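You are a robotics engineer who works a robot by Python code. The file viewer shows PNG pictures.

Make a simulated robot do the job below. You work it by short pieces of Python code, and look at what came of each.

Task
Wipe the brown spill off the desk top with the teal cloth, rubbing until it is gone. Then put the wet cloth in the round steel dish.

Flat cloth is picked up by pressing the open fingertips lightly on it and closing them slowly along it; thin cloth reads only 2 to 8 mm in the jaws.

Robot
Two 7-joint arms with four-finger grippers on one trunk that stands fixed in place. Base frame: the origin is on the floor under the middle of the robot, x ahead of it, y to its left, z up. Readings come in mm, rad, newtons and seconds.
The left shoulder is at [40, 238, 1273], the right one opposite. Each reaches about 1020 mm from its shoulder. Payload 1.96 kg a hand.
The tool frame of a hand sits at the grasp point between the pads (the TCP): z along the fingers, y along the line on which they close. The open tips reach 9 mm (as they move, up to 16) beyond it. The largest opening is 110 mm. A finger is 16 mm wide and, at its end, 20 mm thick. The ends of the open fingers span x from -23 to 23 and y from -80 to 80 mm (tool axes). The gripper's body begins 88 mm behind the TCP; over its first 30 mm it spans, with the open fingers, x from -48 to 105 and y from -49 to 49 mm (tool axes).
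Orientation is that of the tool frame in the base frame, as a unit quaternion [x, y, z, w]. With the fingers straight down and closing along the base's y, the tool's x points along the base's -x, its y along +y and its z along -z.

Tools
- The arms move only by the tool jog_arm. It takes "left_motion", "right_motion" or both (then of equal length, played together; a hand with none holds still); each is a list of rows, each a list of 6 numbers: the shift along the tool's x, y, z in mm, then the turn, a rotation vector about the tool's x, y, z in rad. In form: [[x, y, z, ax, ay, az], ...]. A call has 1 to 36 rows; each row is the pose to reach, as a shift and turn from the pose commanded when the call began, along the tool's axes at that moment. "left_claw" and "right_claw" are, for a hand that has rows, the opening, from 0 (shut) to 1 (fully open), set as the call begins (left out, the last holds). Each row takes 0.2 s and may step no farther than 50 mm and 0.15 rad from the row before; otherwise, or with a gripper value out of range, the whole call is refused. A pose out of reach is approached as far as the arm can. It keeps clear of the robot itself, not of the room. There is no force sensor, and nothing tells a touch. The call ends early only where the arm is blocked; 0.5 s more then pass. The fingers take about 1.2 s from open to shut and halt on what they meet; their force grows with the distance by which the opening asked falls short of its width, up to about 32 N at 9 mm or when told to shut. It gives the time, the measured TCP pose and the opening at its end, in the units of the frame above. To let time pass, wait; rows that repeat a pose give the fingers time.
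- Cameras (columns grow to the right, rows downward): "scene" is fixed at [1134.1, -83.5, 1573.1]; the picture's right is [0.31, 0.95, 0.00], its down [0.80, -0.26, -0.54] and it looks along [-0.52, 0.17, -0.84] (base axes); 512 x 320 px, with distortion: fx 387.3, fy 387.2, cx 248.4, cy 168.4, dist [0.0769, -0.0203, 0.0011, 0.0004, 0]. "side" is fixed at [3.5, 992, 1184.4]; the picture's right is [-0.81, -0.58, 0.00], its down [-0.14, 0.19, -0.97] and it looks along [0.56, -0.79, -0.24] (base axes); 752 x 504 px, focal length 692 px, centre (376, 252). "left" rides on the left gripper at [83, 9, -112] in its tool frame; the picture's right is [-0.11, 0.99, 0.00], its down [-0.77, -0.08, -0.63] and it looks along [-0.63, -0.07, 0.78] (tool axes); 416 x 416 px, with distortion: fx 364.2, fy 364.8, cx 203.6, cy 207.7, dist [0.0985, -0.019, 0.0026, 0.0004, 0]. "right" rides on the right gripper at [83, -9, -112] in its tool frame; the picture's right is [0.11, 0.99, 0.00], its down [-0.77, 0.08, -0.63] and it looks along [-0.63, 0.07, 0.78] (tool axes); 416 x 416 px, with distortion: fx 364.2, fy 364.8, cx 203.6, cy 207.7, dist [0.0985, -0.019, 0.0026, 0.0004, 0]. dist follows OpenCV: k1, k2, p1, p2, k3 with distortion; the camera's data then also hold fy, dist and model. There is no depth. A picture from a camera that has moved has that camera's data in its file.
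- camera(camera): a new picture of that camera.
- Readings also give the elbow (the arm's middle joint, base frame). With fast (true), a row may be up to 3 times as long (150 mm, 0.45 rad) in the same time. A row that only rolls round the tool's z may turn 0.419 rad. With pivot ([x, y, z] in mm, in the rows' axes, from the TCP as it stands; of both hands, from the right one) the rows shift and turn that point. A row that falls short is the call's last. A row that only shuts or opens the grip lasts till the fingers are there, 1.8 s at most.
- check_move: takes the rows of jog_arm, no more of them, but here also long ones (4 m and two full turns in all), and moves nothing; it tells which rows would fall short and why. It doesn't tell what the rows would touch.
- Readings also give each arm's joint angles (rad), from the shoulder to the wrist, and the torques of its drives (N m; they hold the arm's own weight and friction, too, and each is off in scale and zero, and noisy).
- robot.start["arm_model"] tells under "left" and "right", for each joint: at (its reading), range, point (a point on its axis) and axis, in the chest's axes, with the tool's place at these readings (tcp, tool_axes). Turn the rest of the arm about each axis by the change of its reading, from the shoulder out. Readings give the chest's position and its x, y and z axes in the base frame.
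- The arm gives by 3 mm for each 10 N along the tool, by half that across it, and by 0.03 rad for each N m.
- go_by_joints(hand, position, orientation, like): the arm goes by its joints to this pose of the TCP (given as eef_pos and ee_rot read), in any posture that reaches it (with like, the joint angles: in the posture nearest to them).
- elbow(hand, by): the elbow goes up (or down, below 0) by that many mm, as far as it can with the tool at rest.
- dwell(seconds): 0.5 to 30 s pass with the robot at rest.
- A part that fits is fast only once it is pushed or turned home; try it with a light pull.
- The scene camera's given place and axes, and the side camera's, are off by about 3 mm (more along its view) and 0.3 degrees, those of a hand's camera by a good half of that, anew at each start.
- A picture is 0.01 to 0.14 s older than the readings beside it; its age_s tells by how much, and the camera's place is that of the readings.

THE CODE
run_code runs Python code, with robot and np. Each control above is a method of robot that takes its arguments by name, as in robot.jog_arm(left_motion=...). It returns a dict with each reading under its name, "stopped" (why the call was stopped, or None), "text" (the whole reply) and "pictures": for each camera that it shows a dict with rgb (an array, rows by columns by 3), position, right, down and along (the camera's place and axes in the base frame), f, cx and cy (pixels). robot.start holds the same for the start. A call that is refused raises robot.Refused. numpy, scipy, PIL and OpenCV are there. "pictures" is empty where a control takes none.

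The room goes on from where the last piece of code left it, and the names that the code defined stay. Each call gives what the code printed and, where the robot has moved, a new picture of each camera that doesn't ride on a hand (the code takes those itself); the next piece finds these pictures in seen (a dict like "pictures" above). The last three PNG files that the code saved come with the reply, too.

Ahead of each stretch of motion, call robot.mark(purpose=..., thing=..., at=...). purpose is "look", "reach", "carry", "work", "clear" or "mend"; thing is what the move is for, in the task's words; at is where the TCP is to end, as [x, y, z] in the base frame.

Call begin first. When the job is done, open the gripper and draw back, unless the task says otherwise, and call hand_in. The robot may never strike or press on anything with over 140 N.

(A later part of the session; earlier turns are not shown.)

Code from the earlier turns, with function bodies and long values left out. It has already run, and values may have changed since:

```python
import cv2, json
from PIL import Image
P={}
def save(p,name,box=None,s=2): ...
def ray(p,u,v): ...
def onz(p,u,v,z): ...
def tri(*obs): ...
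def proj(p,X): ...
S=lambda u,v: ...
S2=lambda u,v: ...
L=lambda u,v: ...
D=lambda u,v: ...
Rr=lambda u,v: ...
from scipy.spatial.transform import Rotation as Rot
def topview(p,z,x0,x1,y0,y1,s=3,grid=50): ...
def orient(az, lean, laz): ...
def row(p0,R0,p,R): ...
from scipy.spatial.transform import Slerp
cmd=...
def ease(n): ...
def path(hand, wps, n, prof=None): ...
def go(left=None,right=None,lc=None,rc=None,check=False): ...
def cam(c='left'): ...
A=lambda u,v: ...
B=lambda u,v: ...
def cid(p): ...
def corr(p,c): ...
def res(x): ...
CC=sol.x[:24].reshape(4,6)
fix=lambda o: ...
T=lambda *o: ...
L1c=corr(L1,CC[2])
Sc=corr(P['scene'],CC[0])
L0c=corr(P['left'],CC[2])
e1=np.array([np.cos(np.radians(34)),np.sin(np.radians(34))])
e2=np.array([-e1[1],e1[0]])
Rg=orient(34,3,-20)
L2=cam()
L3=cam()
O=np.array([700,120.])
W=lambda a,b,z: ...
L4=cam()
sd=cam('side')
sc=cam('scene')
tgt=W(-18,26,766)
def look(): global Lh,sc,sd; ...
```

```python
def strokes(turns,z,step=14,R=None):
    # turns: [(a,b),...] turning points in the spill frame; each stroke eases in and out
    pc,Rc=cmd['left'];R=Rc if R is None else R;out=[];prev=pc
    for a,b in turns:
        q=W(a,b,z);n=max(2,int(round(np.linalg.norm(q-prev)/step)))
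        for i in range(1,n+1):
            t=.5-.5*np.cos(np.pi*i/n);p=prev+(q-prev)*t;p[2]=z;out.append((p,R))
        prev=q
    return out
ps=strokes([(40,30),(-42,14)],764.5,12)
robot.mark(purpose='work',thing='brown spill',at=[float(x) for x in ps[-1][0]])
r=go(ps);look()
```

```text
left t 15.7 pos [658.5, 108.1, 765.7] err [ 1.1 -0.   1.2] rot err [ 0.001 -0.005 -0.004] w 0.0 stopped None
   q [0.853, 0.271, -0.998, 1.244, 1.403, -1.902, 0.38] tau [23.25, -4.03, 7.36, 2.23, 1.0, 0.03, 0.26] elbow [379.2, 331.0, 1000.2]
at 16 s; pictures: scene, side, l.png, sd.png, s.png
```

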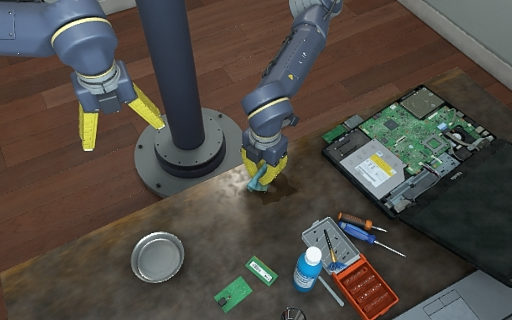

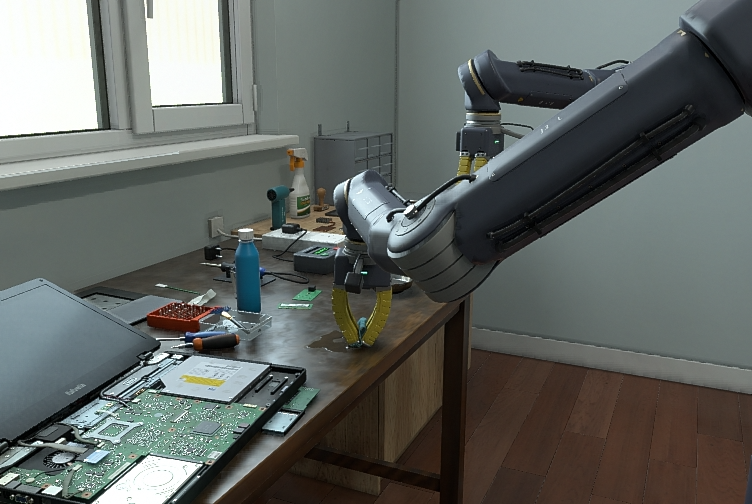

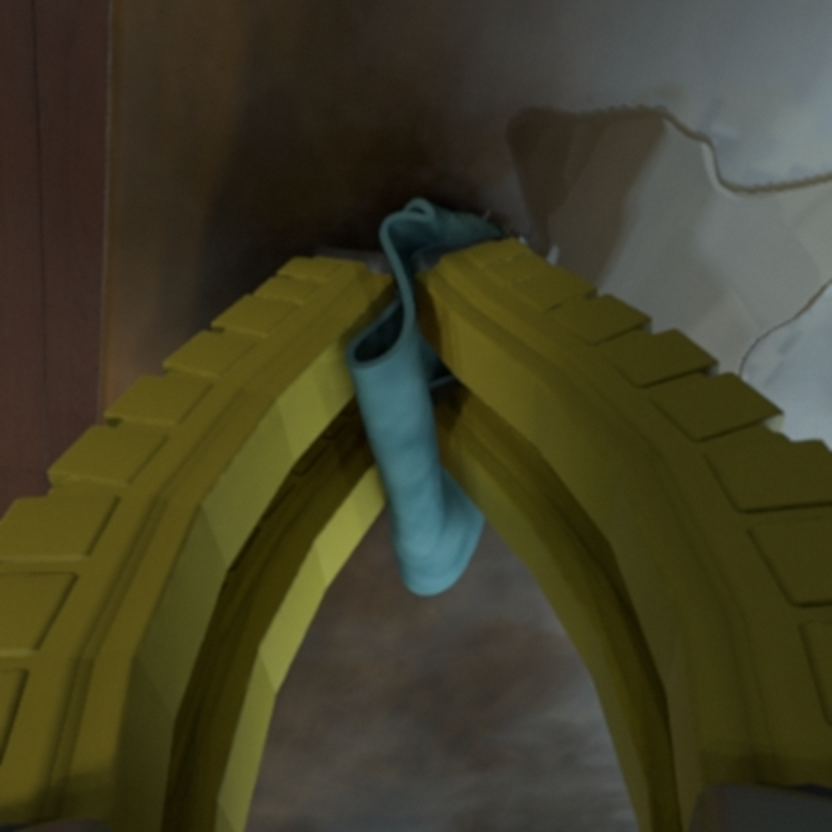

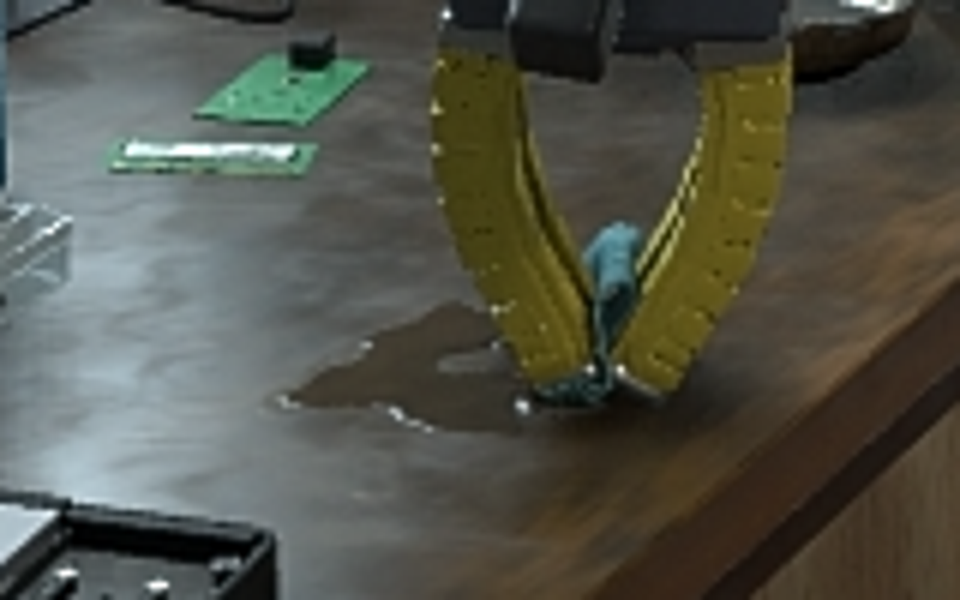

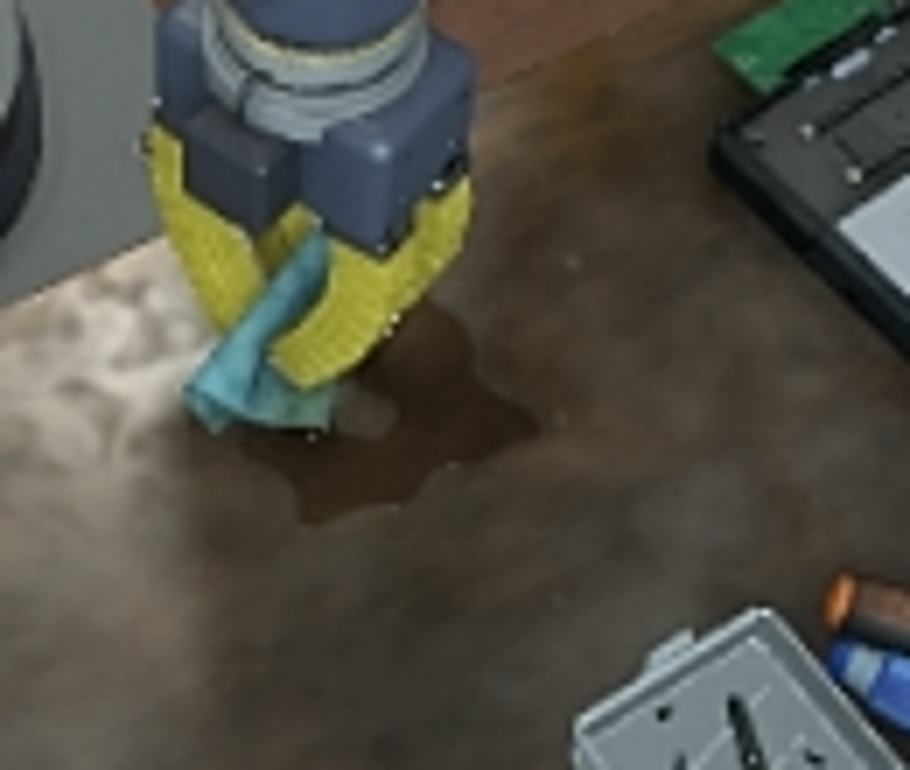

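```python
def spillview(p,z=750,a0=-100,a1=120,b0=-110,b1=110,s=3,gain=1.0):
    aa=np.arange(a0,a1,1/s);bb=np.arange(b0,b1,1/s);Aa,Bb=np.meshgrid(aa,bb,indexing='ij')
    Wd=np.c_[O+Aa.reshape(-1,1)*e1+Bb.reshape(-1,1)*e2,np.full(Aa.size,z)]
    C=(Wd-np.asarray(p['position']))@np.array([p['right'],p['down'],p['along']]).T
    x=C[:,0]/C[:,2];y=C[:,1]/C[:,2];d=np.asarray(p.get('dist',np.zeros(5)));r2=x*x+y*y;k=1+d[0]*r2+d[1]*r2*r2
    u=p['f']*(x*k+2*d[2]*x*y+d[3]*(r2+2*x*x))+p['cx'];v=p.get('fy',p['f'])*(y*k+d[2]*(r2+2*y*y)+2*d[3]*x*y)+p['cy']
    u[(r2>1.5)|(C[:,2]<=0)]=-10
    im=cv2.remap(np.ascontiguousarray(p['rgb']).astype('uint8'),u.reshape(Aa.shape).astype('float32'),v.reshape(Aa.shape).astype('float32'),cv2.INTER_CUBIC)
    im=np.clip(im*gain,0,255).astype('uint8')
    for a in range(a0+20-a0%20,a1,20):
        cv2.putText(im,str(a),(2,int((a-a0)*s)+4),0,.4,(255,255,0),1)
        for b in range(b0+20-b0%20,b1,20): cv2.circle(im,(int((b-b0)*s),int((a-a0)*s)),1,(255,255,0),-1)
    for b in range(b0+20-b0%20,b1,20): cv2.putText(im,str(b),(int((b-b0)*s)-10,12),0,.4,(255,255,0),1)
    return im
def maps():
    global Lh,sd,sc
    Lh=cam();sd=cam('side');sc=cam('scene')
    Image.fromarray(np.hstack([spillview(corr(sc,CC[0]),gain=1.7,s=2.6),spillview(corr(sd,CC[1]),gain=1.5,s=2.6),spillview(corr(Lh,CC[2]),gain=1.4,s=2.6)])).save('m.png')
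maps()
Image.fromarray(np.hstack([spillview(Sc,gain=1.7,s=2.6),spillview(corr(P['side'],CC[1]),gain=1.5,s=2.6),spillview(L0c,gain=1.4,s=2.6)])).save('m0.png')
```

```text
at 19 s; pictures: m.png, m0.png
```

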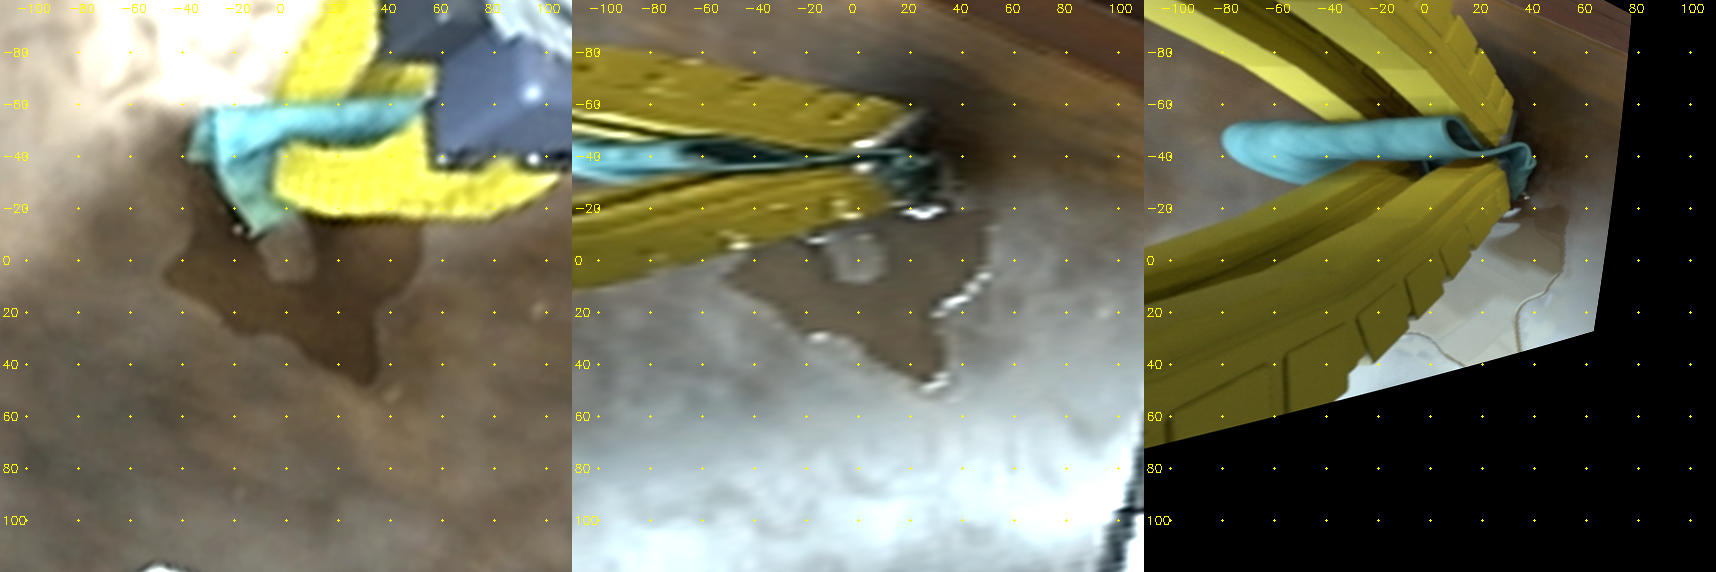

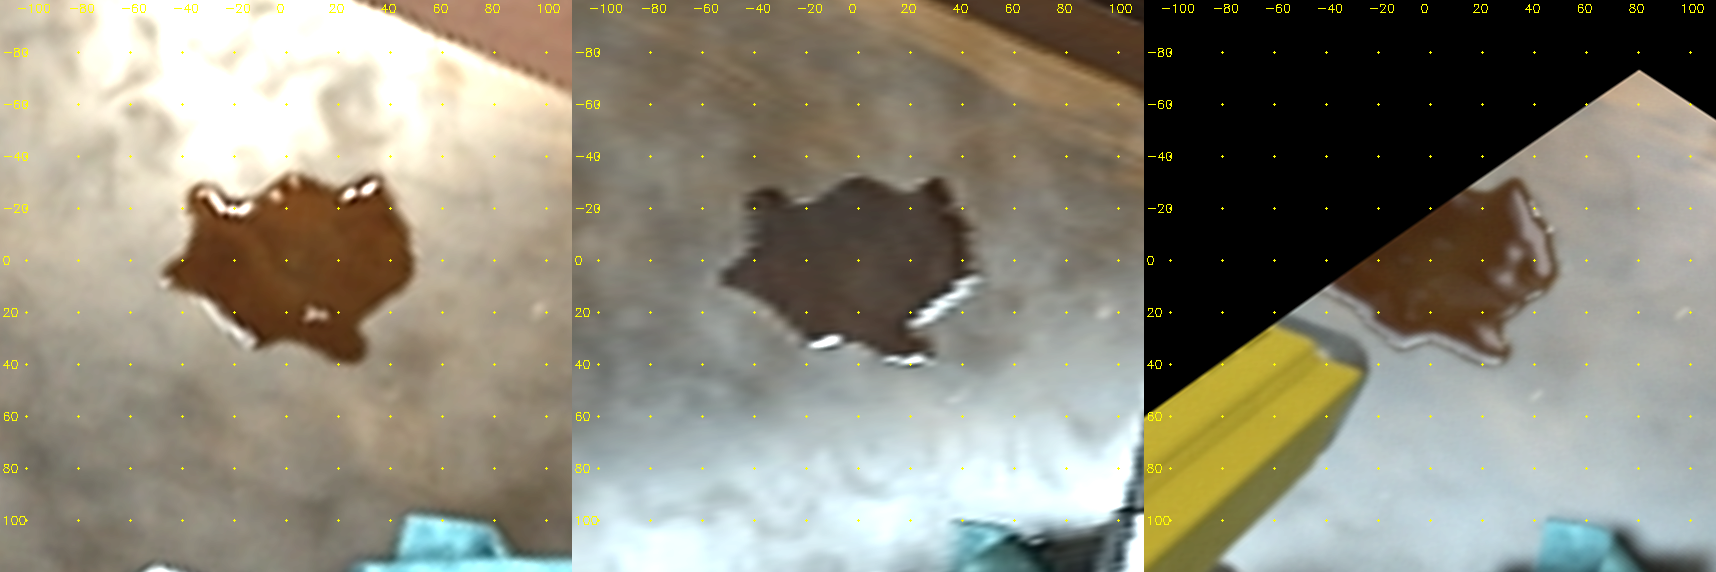

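```python
ps=strokes([(36,2),(-50,-12),(22,-32),(-48,-30),(34,-10)],764.3,12)
print(len(ps))
robot.mark(purpose='work',thing='brown spill',at=[float(x) for x in ps[-1][0]])
r=go(ps)
ps=strokes([(-50,10),(42,30),(-50,42),(42,50),(-42,62)],764.3,13)
print(len(ps))
robot.mark(purpose='work',thing='brown spill',at=[float(x) for x in ps[-1][0]])
r=go(ps)
maps();save(Lh,'l.png',s=2);save(sd,'sd.png',(260,280,420,380),6)
```

```text
33
left t 25.8 pos [733.4, 130.5, 764.8] err [-0.4 -0.2  0.5] rot err [-0.004 -0.    -0.002] w 0.4 stopped None
   q [0.965, 0.159, -0.941, 0.845, 1.337, -1.749, 0.075] tau [28.6, 0.62, 6.95, 1.32, -1.26, -0.43, 0.26] elbow [412.6, 283.1, 1038.2]
35
left t 33.1 pos [631.3, 148.1, 764.8] err [0.8 0.2 0.5] rot err [ 0.002 -0.006 -0.003] w 0.0 stopped None
   q [0.792, 0.368, -0.967, 1.388, 1.429, -1.944, 0.415] tau [23.7, -2.0, 7.56, 1.92, 0.55, -0.06, 0.41] elbow [352.8, 372.8, 987.1]
at 33 s; pictures: scene, side, m.png, l.png, sd.png
```

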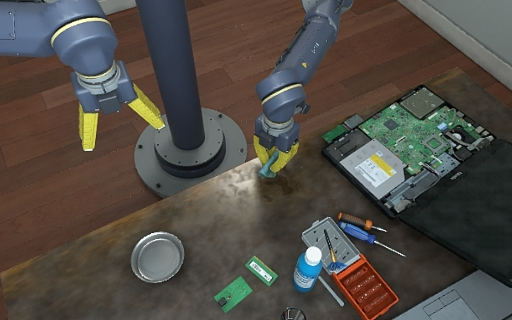

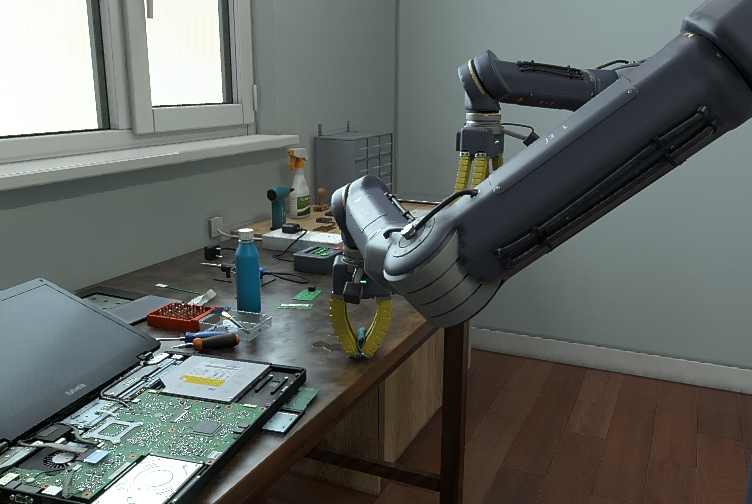

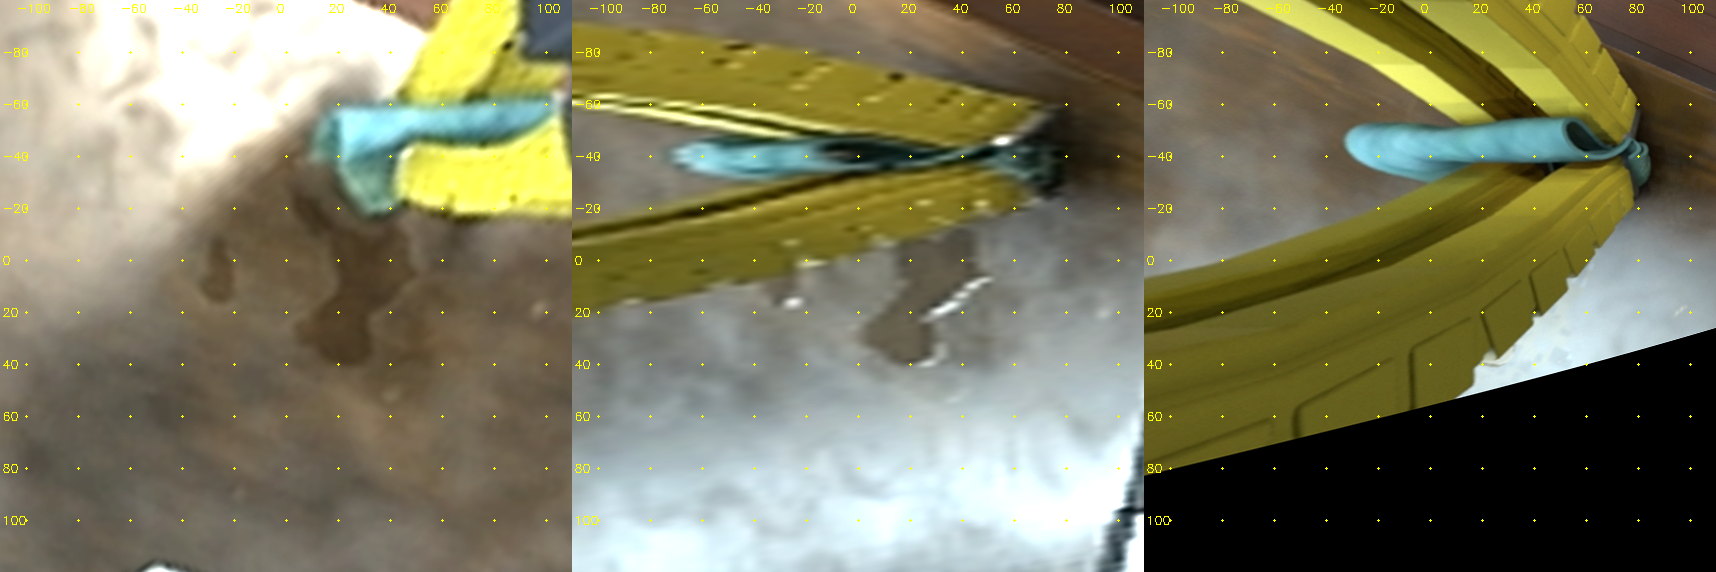

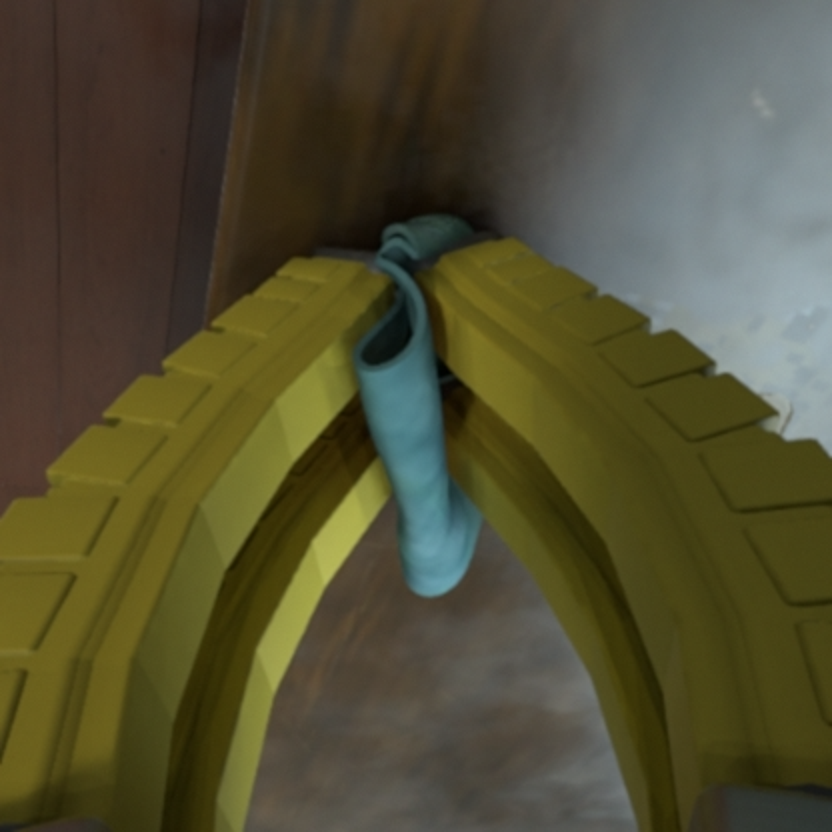

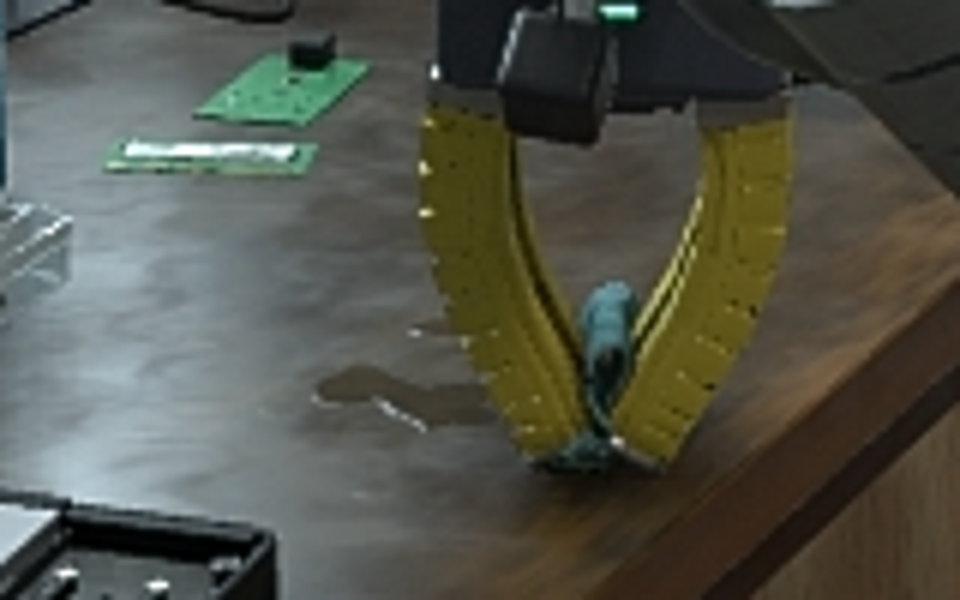

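```python
Rw=orient(34,3.2,252)
def blend(ps,Rn,k=6):
    sl=Slerp([0,1],Rot.from_matrix([cmd['left'][1],Rn]))
    return [(p,sl(min(1,(i+1)/k)).as_matrix()) for i,(p,_) in enumerate(ps)]
ps=blend(strokes([(44,56),(-48,46),(44,40),(-50,32),(42,24)],764.4,13),Rw)
print(len(ps))
robot.mark(purpose='work',thing='brown spill',at=[float(x) for x in ps[-1][0]])
r=go(ps)
ps=strokes([(-52,14),(36,2),(-50,-10),(26,-20),(-50,-32)],764.4,12.5)
print(len(ps))
robot.mark(purpose='work',thing='brown spill',at=[float(x) for x in ps[-1][0]])
r=go(ps)
maps();save(Lh,'l.png',s=2);save(sd,'sd.png',(260,280,420,380),6)
```

```text
35
left t 40.5 pos [720.5, 162.3, 765.0] err [-0.9 -1.1  0.6] rot err [-0.001  0.005  0.003] w 0.5 stopped None
   q [0.955, 0.213, -0.911, 0.859, 1.433, -1.815, 0.054] tau [28.66, 0.29, 6.96, 1.6, -0.92, -0.16, 0.39] elbow [407.3, 307.3, 1035.3]
34
left t 47.6 pos [677.5, 64.9, 765.1] err [ 1.1 -0.6  0.7] rot err [ 0.002 -0.006  0.001] w 0.5 stopped None
   q [0.895, 0.14, -0.949, 1.037, 1.412, -1.901, 0.307] tau [26.27, -7.26, 6.88, 1.95, 0.85, -0.05, 0.3] elbow [395.0, 275.4, 1010.9]
at 48 s; pictures: scene, side, m.png, l.png, sd.png
```

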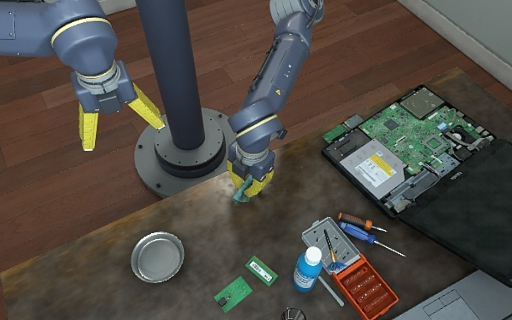

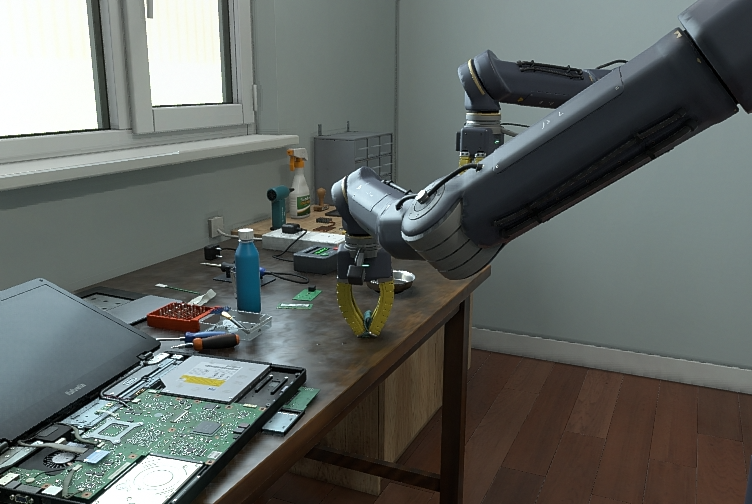

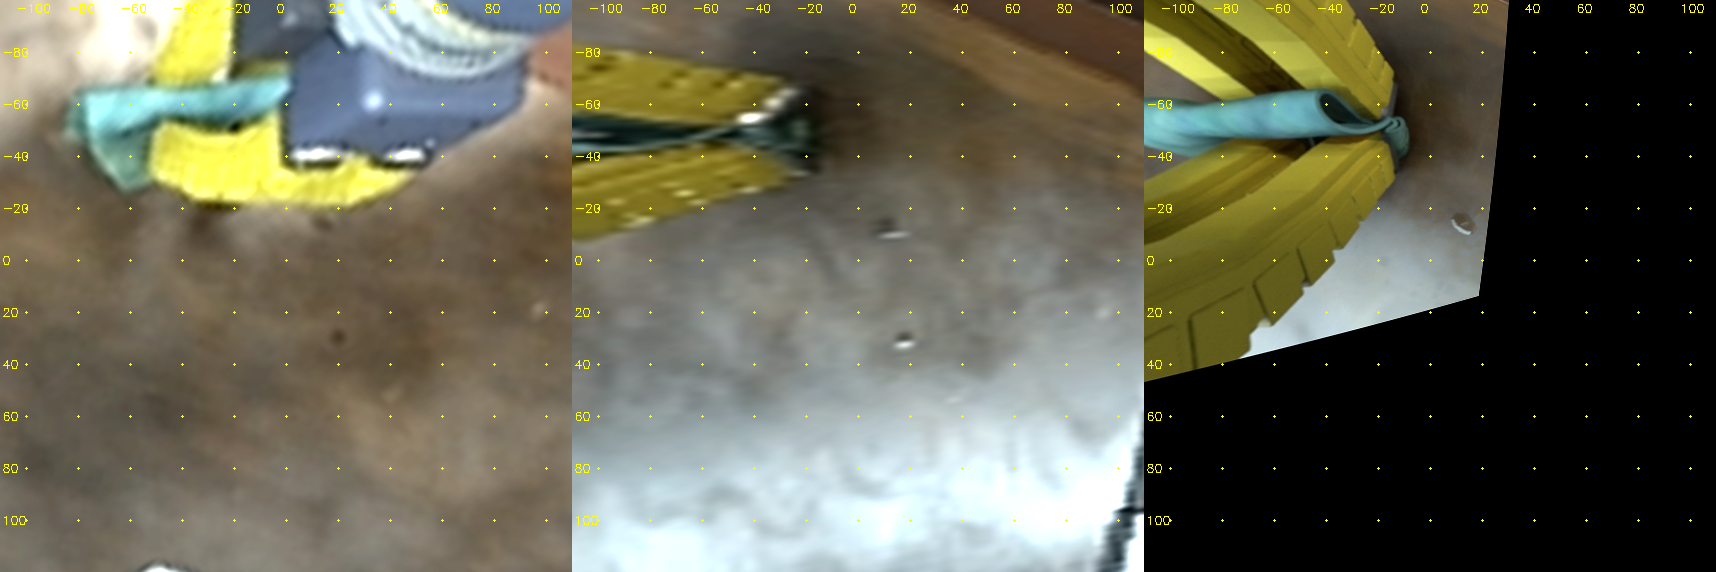

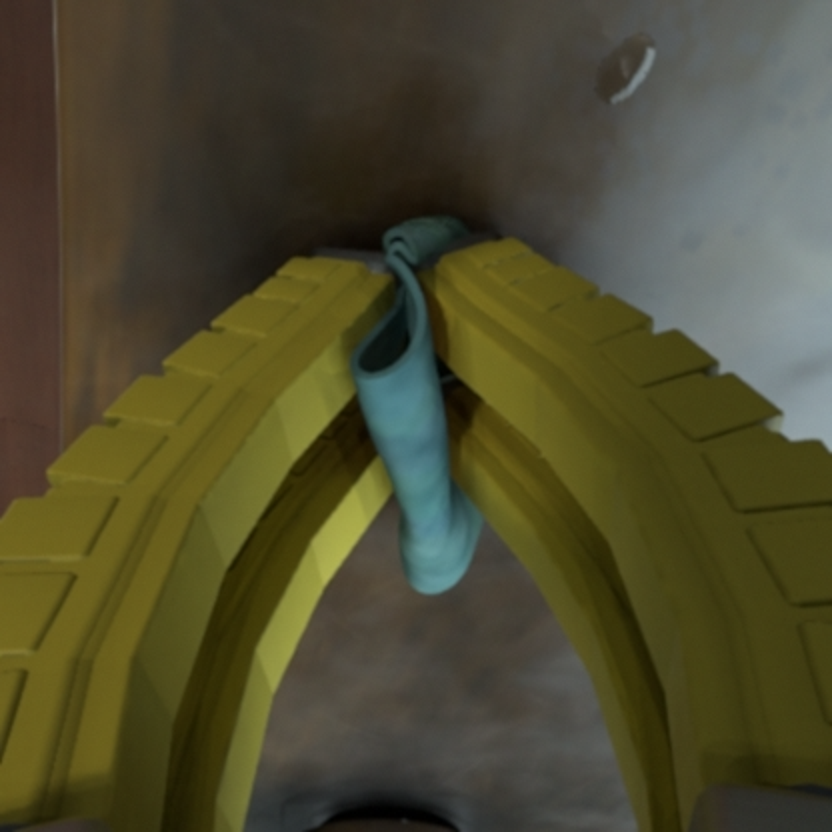

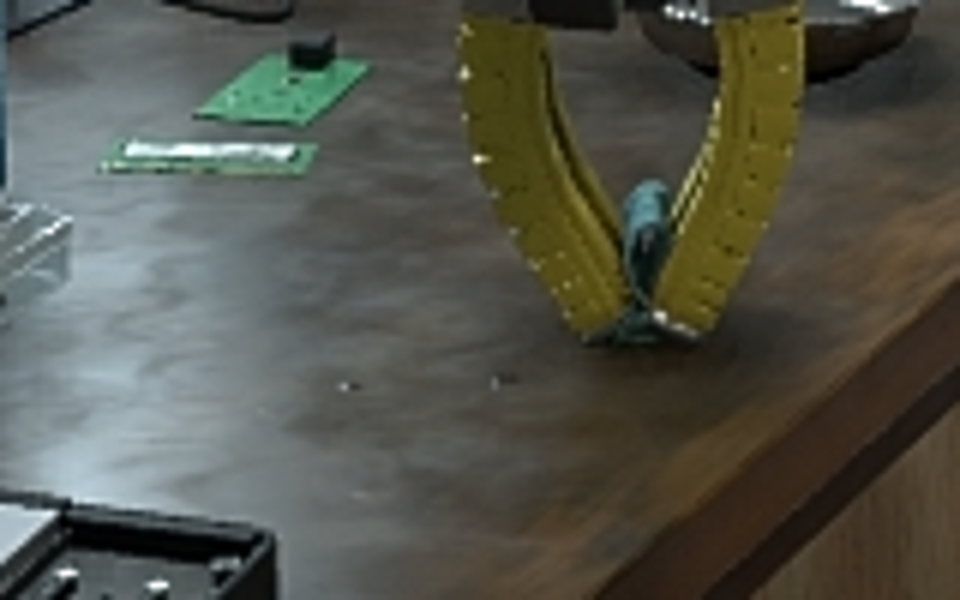

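```python
def avg(c,n=6):
    ps=[cam(c) for _ in range(n)];q=dict(ps[0]);q['rgb']=np.mean([p['rgb'] for p in ps],0);return q
def diffmap(name='d.png'):
    out=[]
    for c,k in(('scene',0),('side',1)):
        a=avg(c);b=dict(P[c]);b['rgb']=np.mean([P[c]['rgb'],robot.start['pictures'][c]['rgb']],0)
        A_=cv2.GaussianBlur(a['rgb'].astype('float32'),(0,0),.8)+2;B_=cv2.GaussianBlur(b['rgb'].astype('float32'),(0,0),.8)+2
        d=np.log(A_/B_);ch=d[...,0]-d[...,2]
        q=dict(a);q['rgb']=np.repeat(np.clip(128+ch*600,0,255)[...,None],3,2)
        q2=dict(a);q2['rgb']=np.clip(128+d*300,0,255)
        out.append(np.vstack([spillview(corr(q,CC[k]),s=2.4),spillview(corr(q2,CC[k]),s=2.4)]))
    Image.fromarray(np.hstack(out)).save(name)
diffmap()
im=np.asarray(Lh['rgb']).astype(float)[0:220,200:416]
Image.fromarray(np.clip((im-40)*2,0,255).astype('uint8')).resize((864,880),Image.BICUBIC).save('l.png')
```

```text
at 51 s; pictures: d.png, l.png
```

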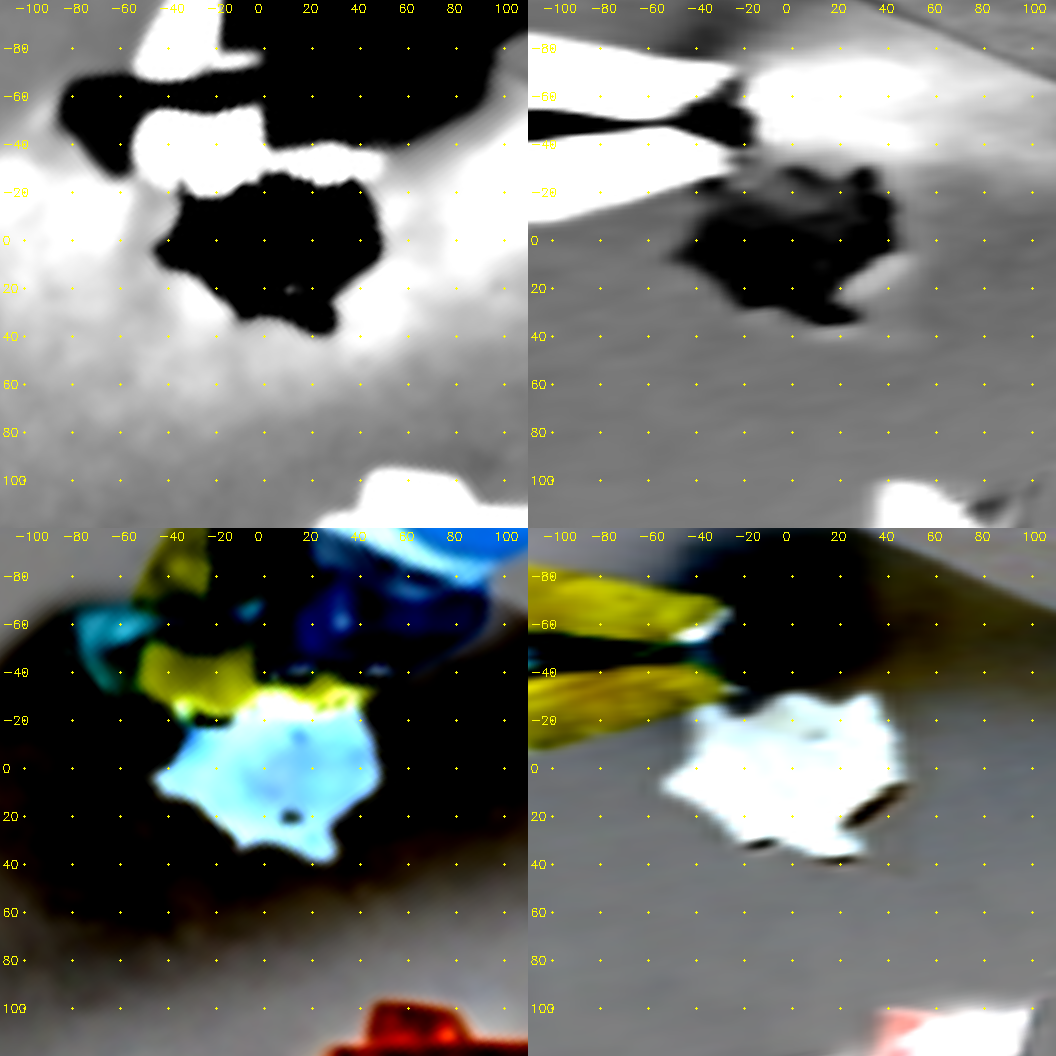

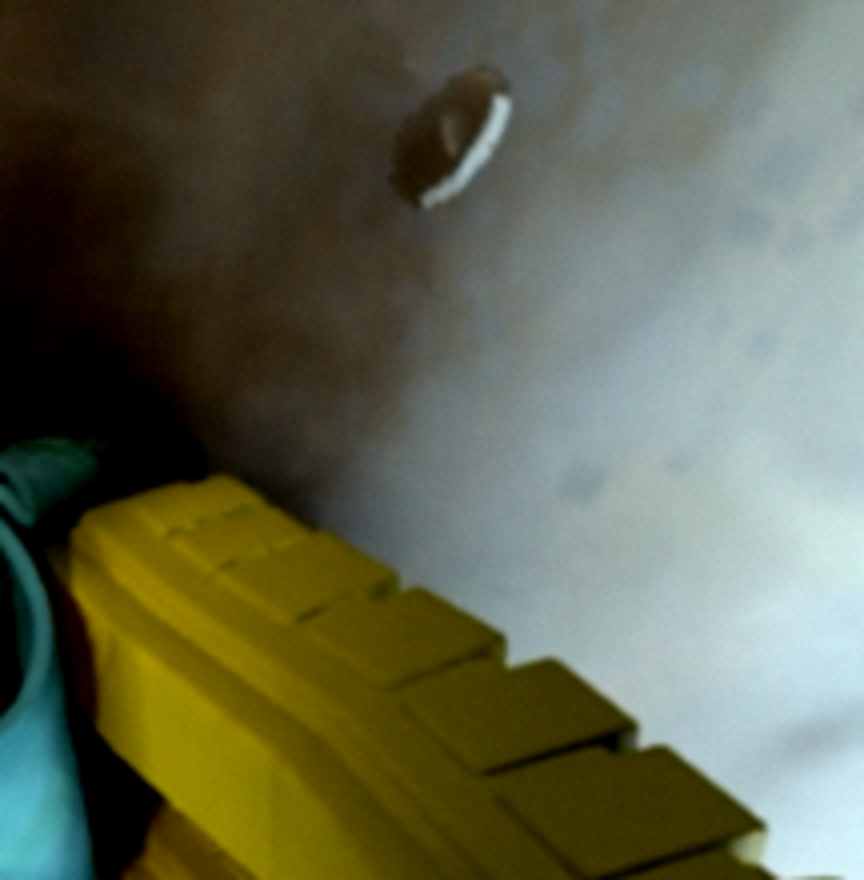

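```python
ps=strokes([(34,-18),(-50,-4),(44,8),(-52,18),(48,26)],763.7,13.5)
print(len(ps))
robot.mark(purpose='work',thing='brown spill',at=[float(x) for x in ps[-1][0]])
r=go(ps)
ps=strokes([(-50,33),(50,42),(-46,50),(48,60),(-40,66)],763.7,13.5)
print(len(ps))
robot.mark(purpose='work',thing='brown spill',at=[float(x) for x in ps[-1][0]])
r=go(ps)
maps();save(Lh,'l.png',s=2);diffmap()
```

```text
33
left t 57.8 pos [723.8, 166.0, 764.8] err [-1.5 -2.4  1.1] rot err [-0.001  0.     0.001] w 1.2 stopped None
   q [0.956, 0.206, -0.894, 0.836, 1.417, -1.81, 0.03] tau [28.39, 1.9, 6.15, 2.02, -1.54, -0.26, 0.32] elbow [411.3, 304.6, 1039.5]
35
left t 65.0 pos [632.2, 153.5, 764.7] err [2.3 1.2 1. ] rot err [ 0.004 -0.007  0.003] w 0.4 stopped None
   q [0.801, 0.361, -0.937, 1.333, 1.504, -1.972, 0.384] tau [23.48, -1.64, 7.52, 1.98, 0.8, -0.05, 0.5] elbow [357.4, 370.9, 989.1]
at 67 s; pictures: scene, side, m.png, l.png, d.png
```

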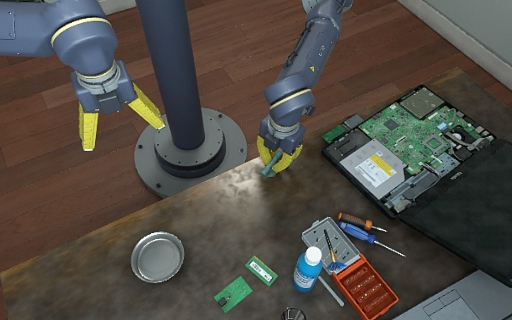

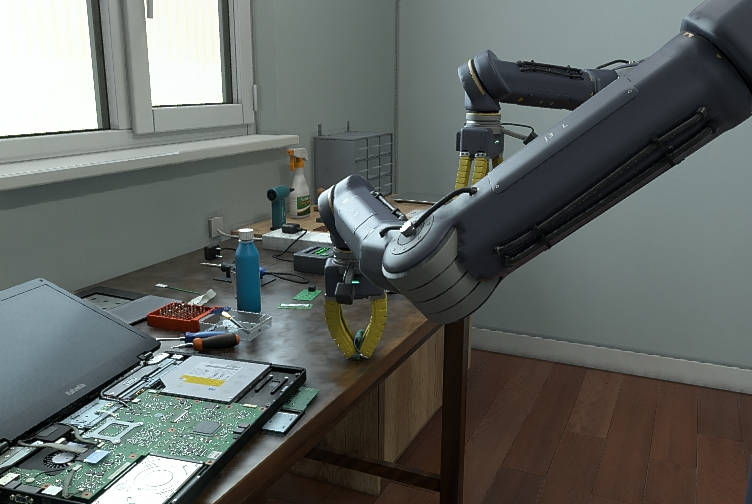

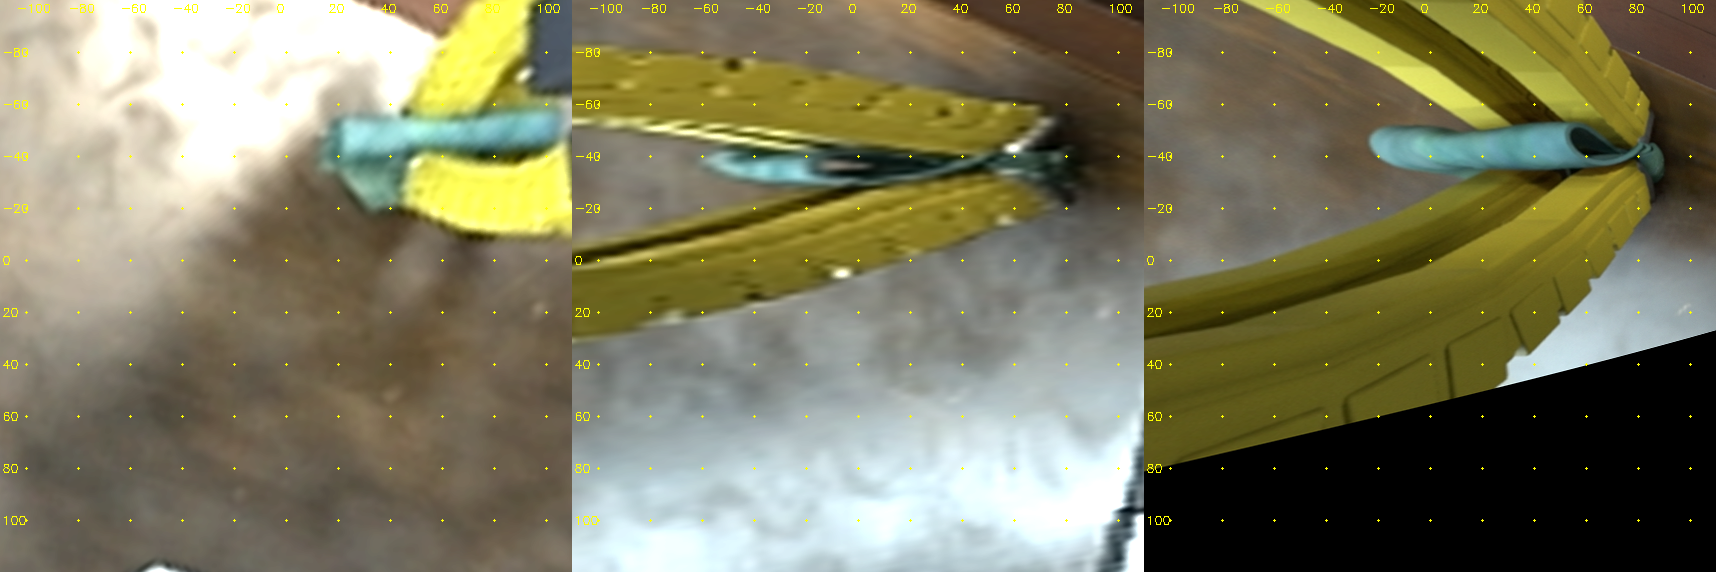

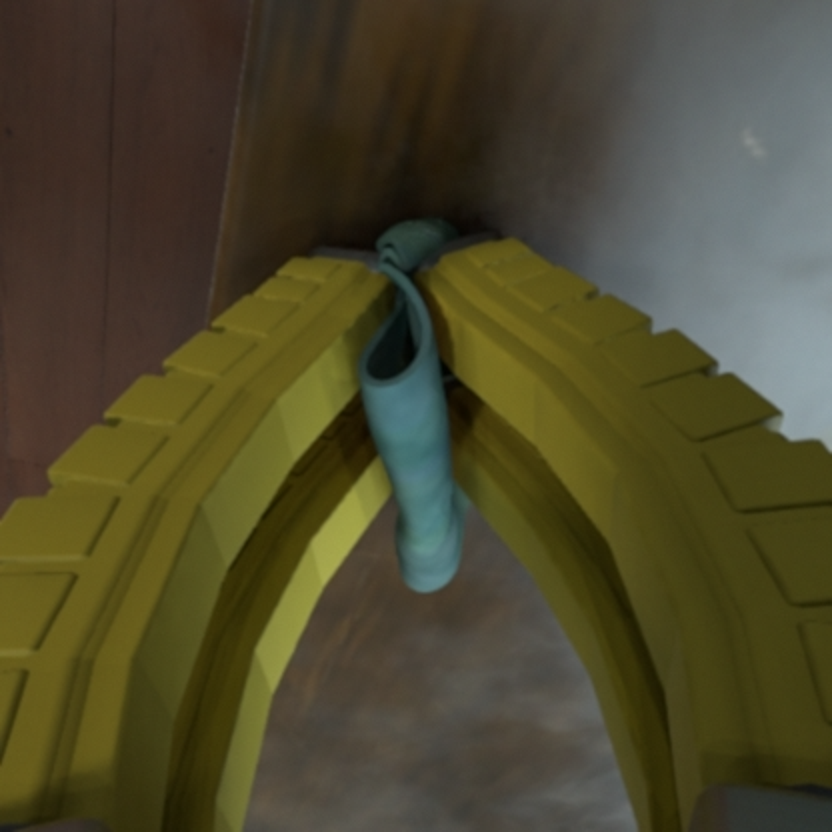

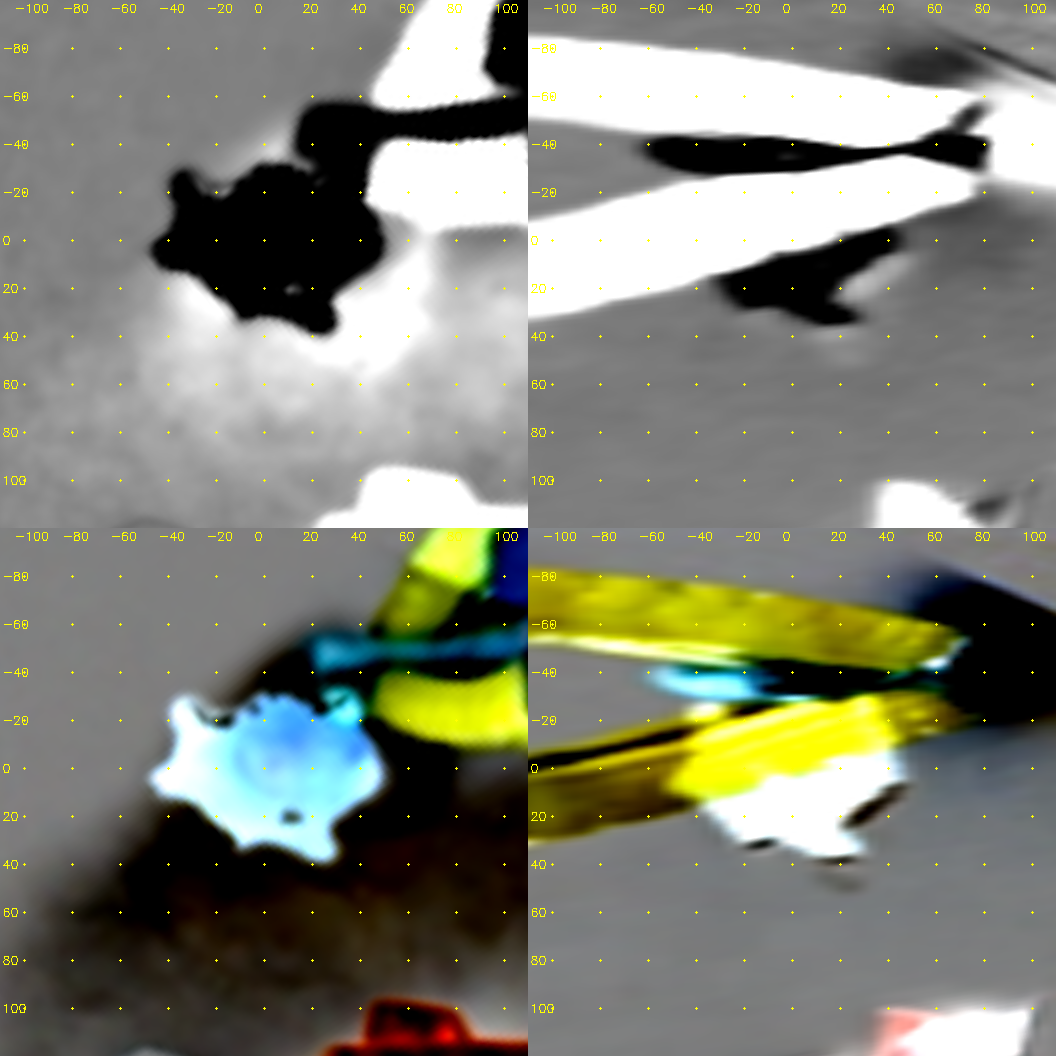

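```python
ps=strokes([(58,40),(-30,34),(60,27),(-44,17),(56,10)],763.7,14)
print(len(ps))
robot.mark(purpose='work',thing='brown spill',at=[float(x) for x in ps[-1][0]])
r=go(ps)
ps=strokes([(-52,2),(38,-8),(-52,-20),(22,-34)],763.7,13.5)
print(len(ps))
robot.mark(purpose='work',thing='brown spill',at=[float(x) for x in ps[-1][0]])
r=go(ps)
maps();diffmap()
im=np.asarray(avg('left')['rgb']).astype(float)[0:260]
Image.fromarray(np.clip((im-25)*1.7,0,255).astype('uint8')).resize((1248,780),Image.BICUBIC).save('l.png')
```

```text
33
left t 73.9 pos [740.5, 159.0, 765.4] err [-0.3 -0.6  1.7] rot err [0.003 0.003 0.001] w 1.2 stopped None
   q [1.0, 0.145, -0.88, 0.693, 1.379, -1.759, -0.049] tau [29.13, -1.1, 4.77, 2.15, -0.73, -0.07, 0.43] elbow [422.8, 276.7, 1051.9]
28
left t 80.0 pos [734.7, 103.1, 763.1] err [-2.6 -1.  -0.6] rot err [-0.     0.002  0.003] w 1.5 stopped None
   q [1.002, 0.063, -0.883, 0.668, 1.34, -1.754, 0.005] tau [29.1, -2.06, 4.12, 1.12, -1.47, -0.15, 0.39] elbow [425.2, 240.4, 1052.7]
at 82 s; pictures: scene, side, m.png, d.png, l.png
```

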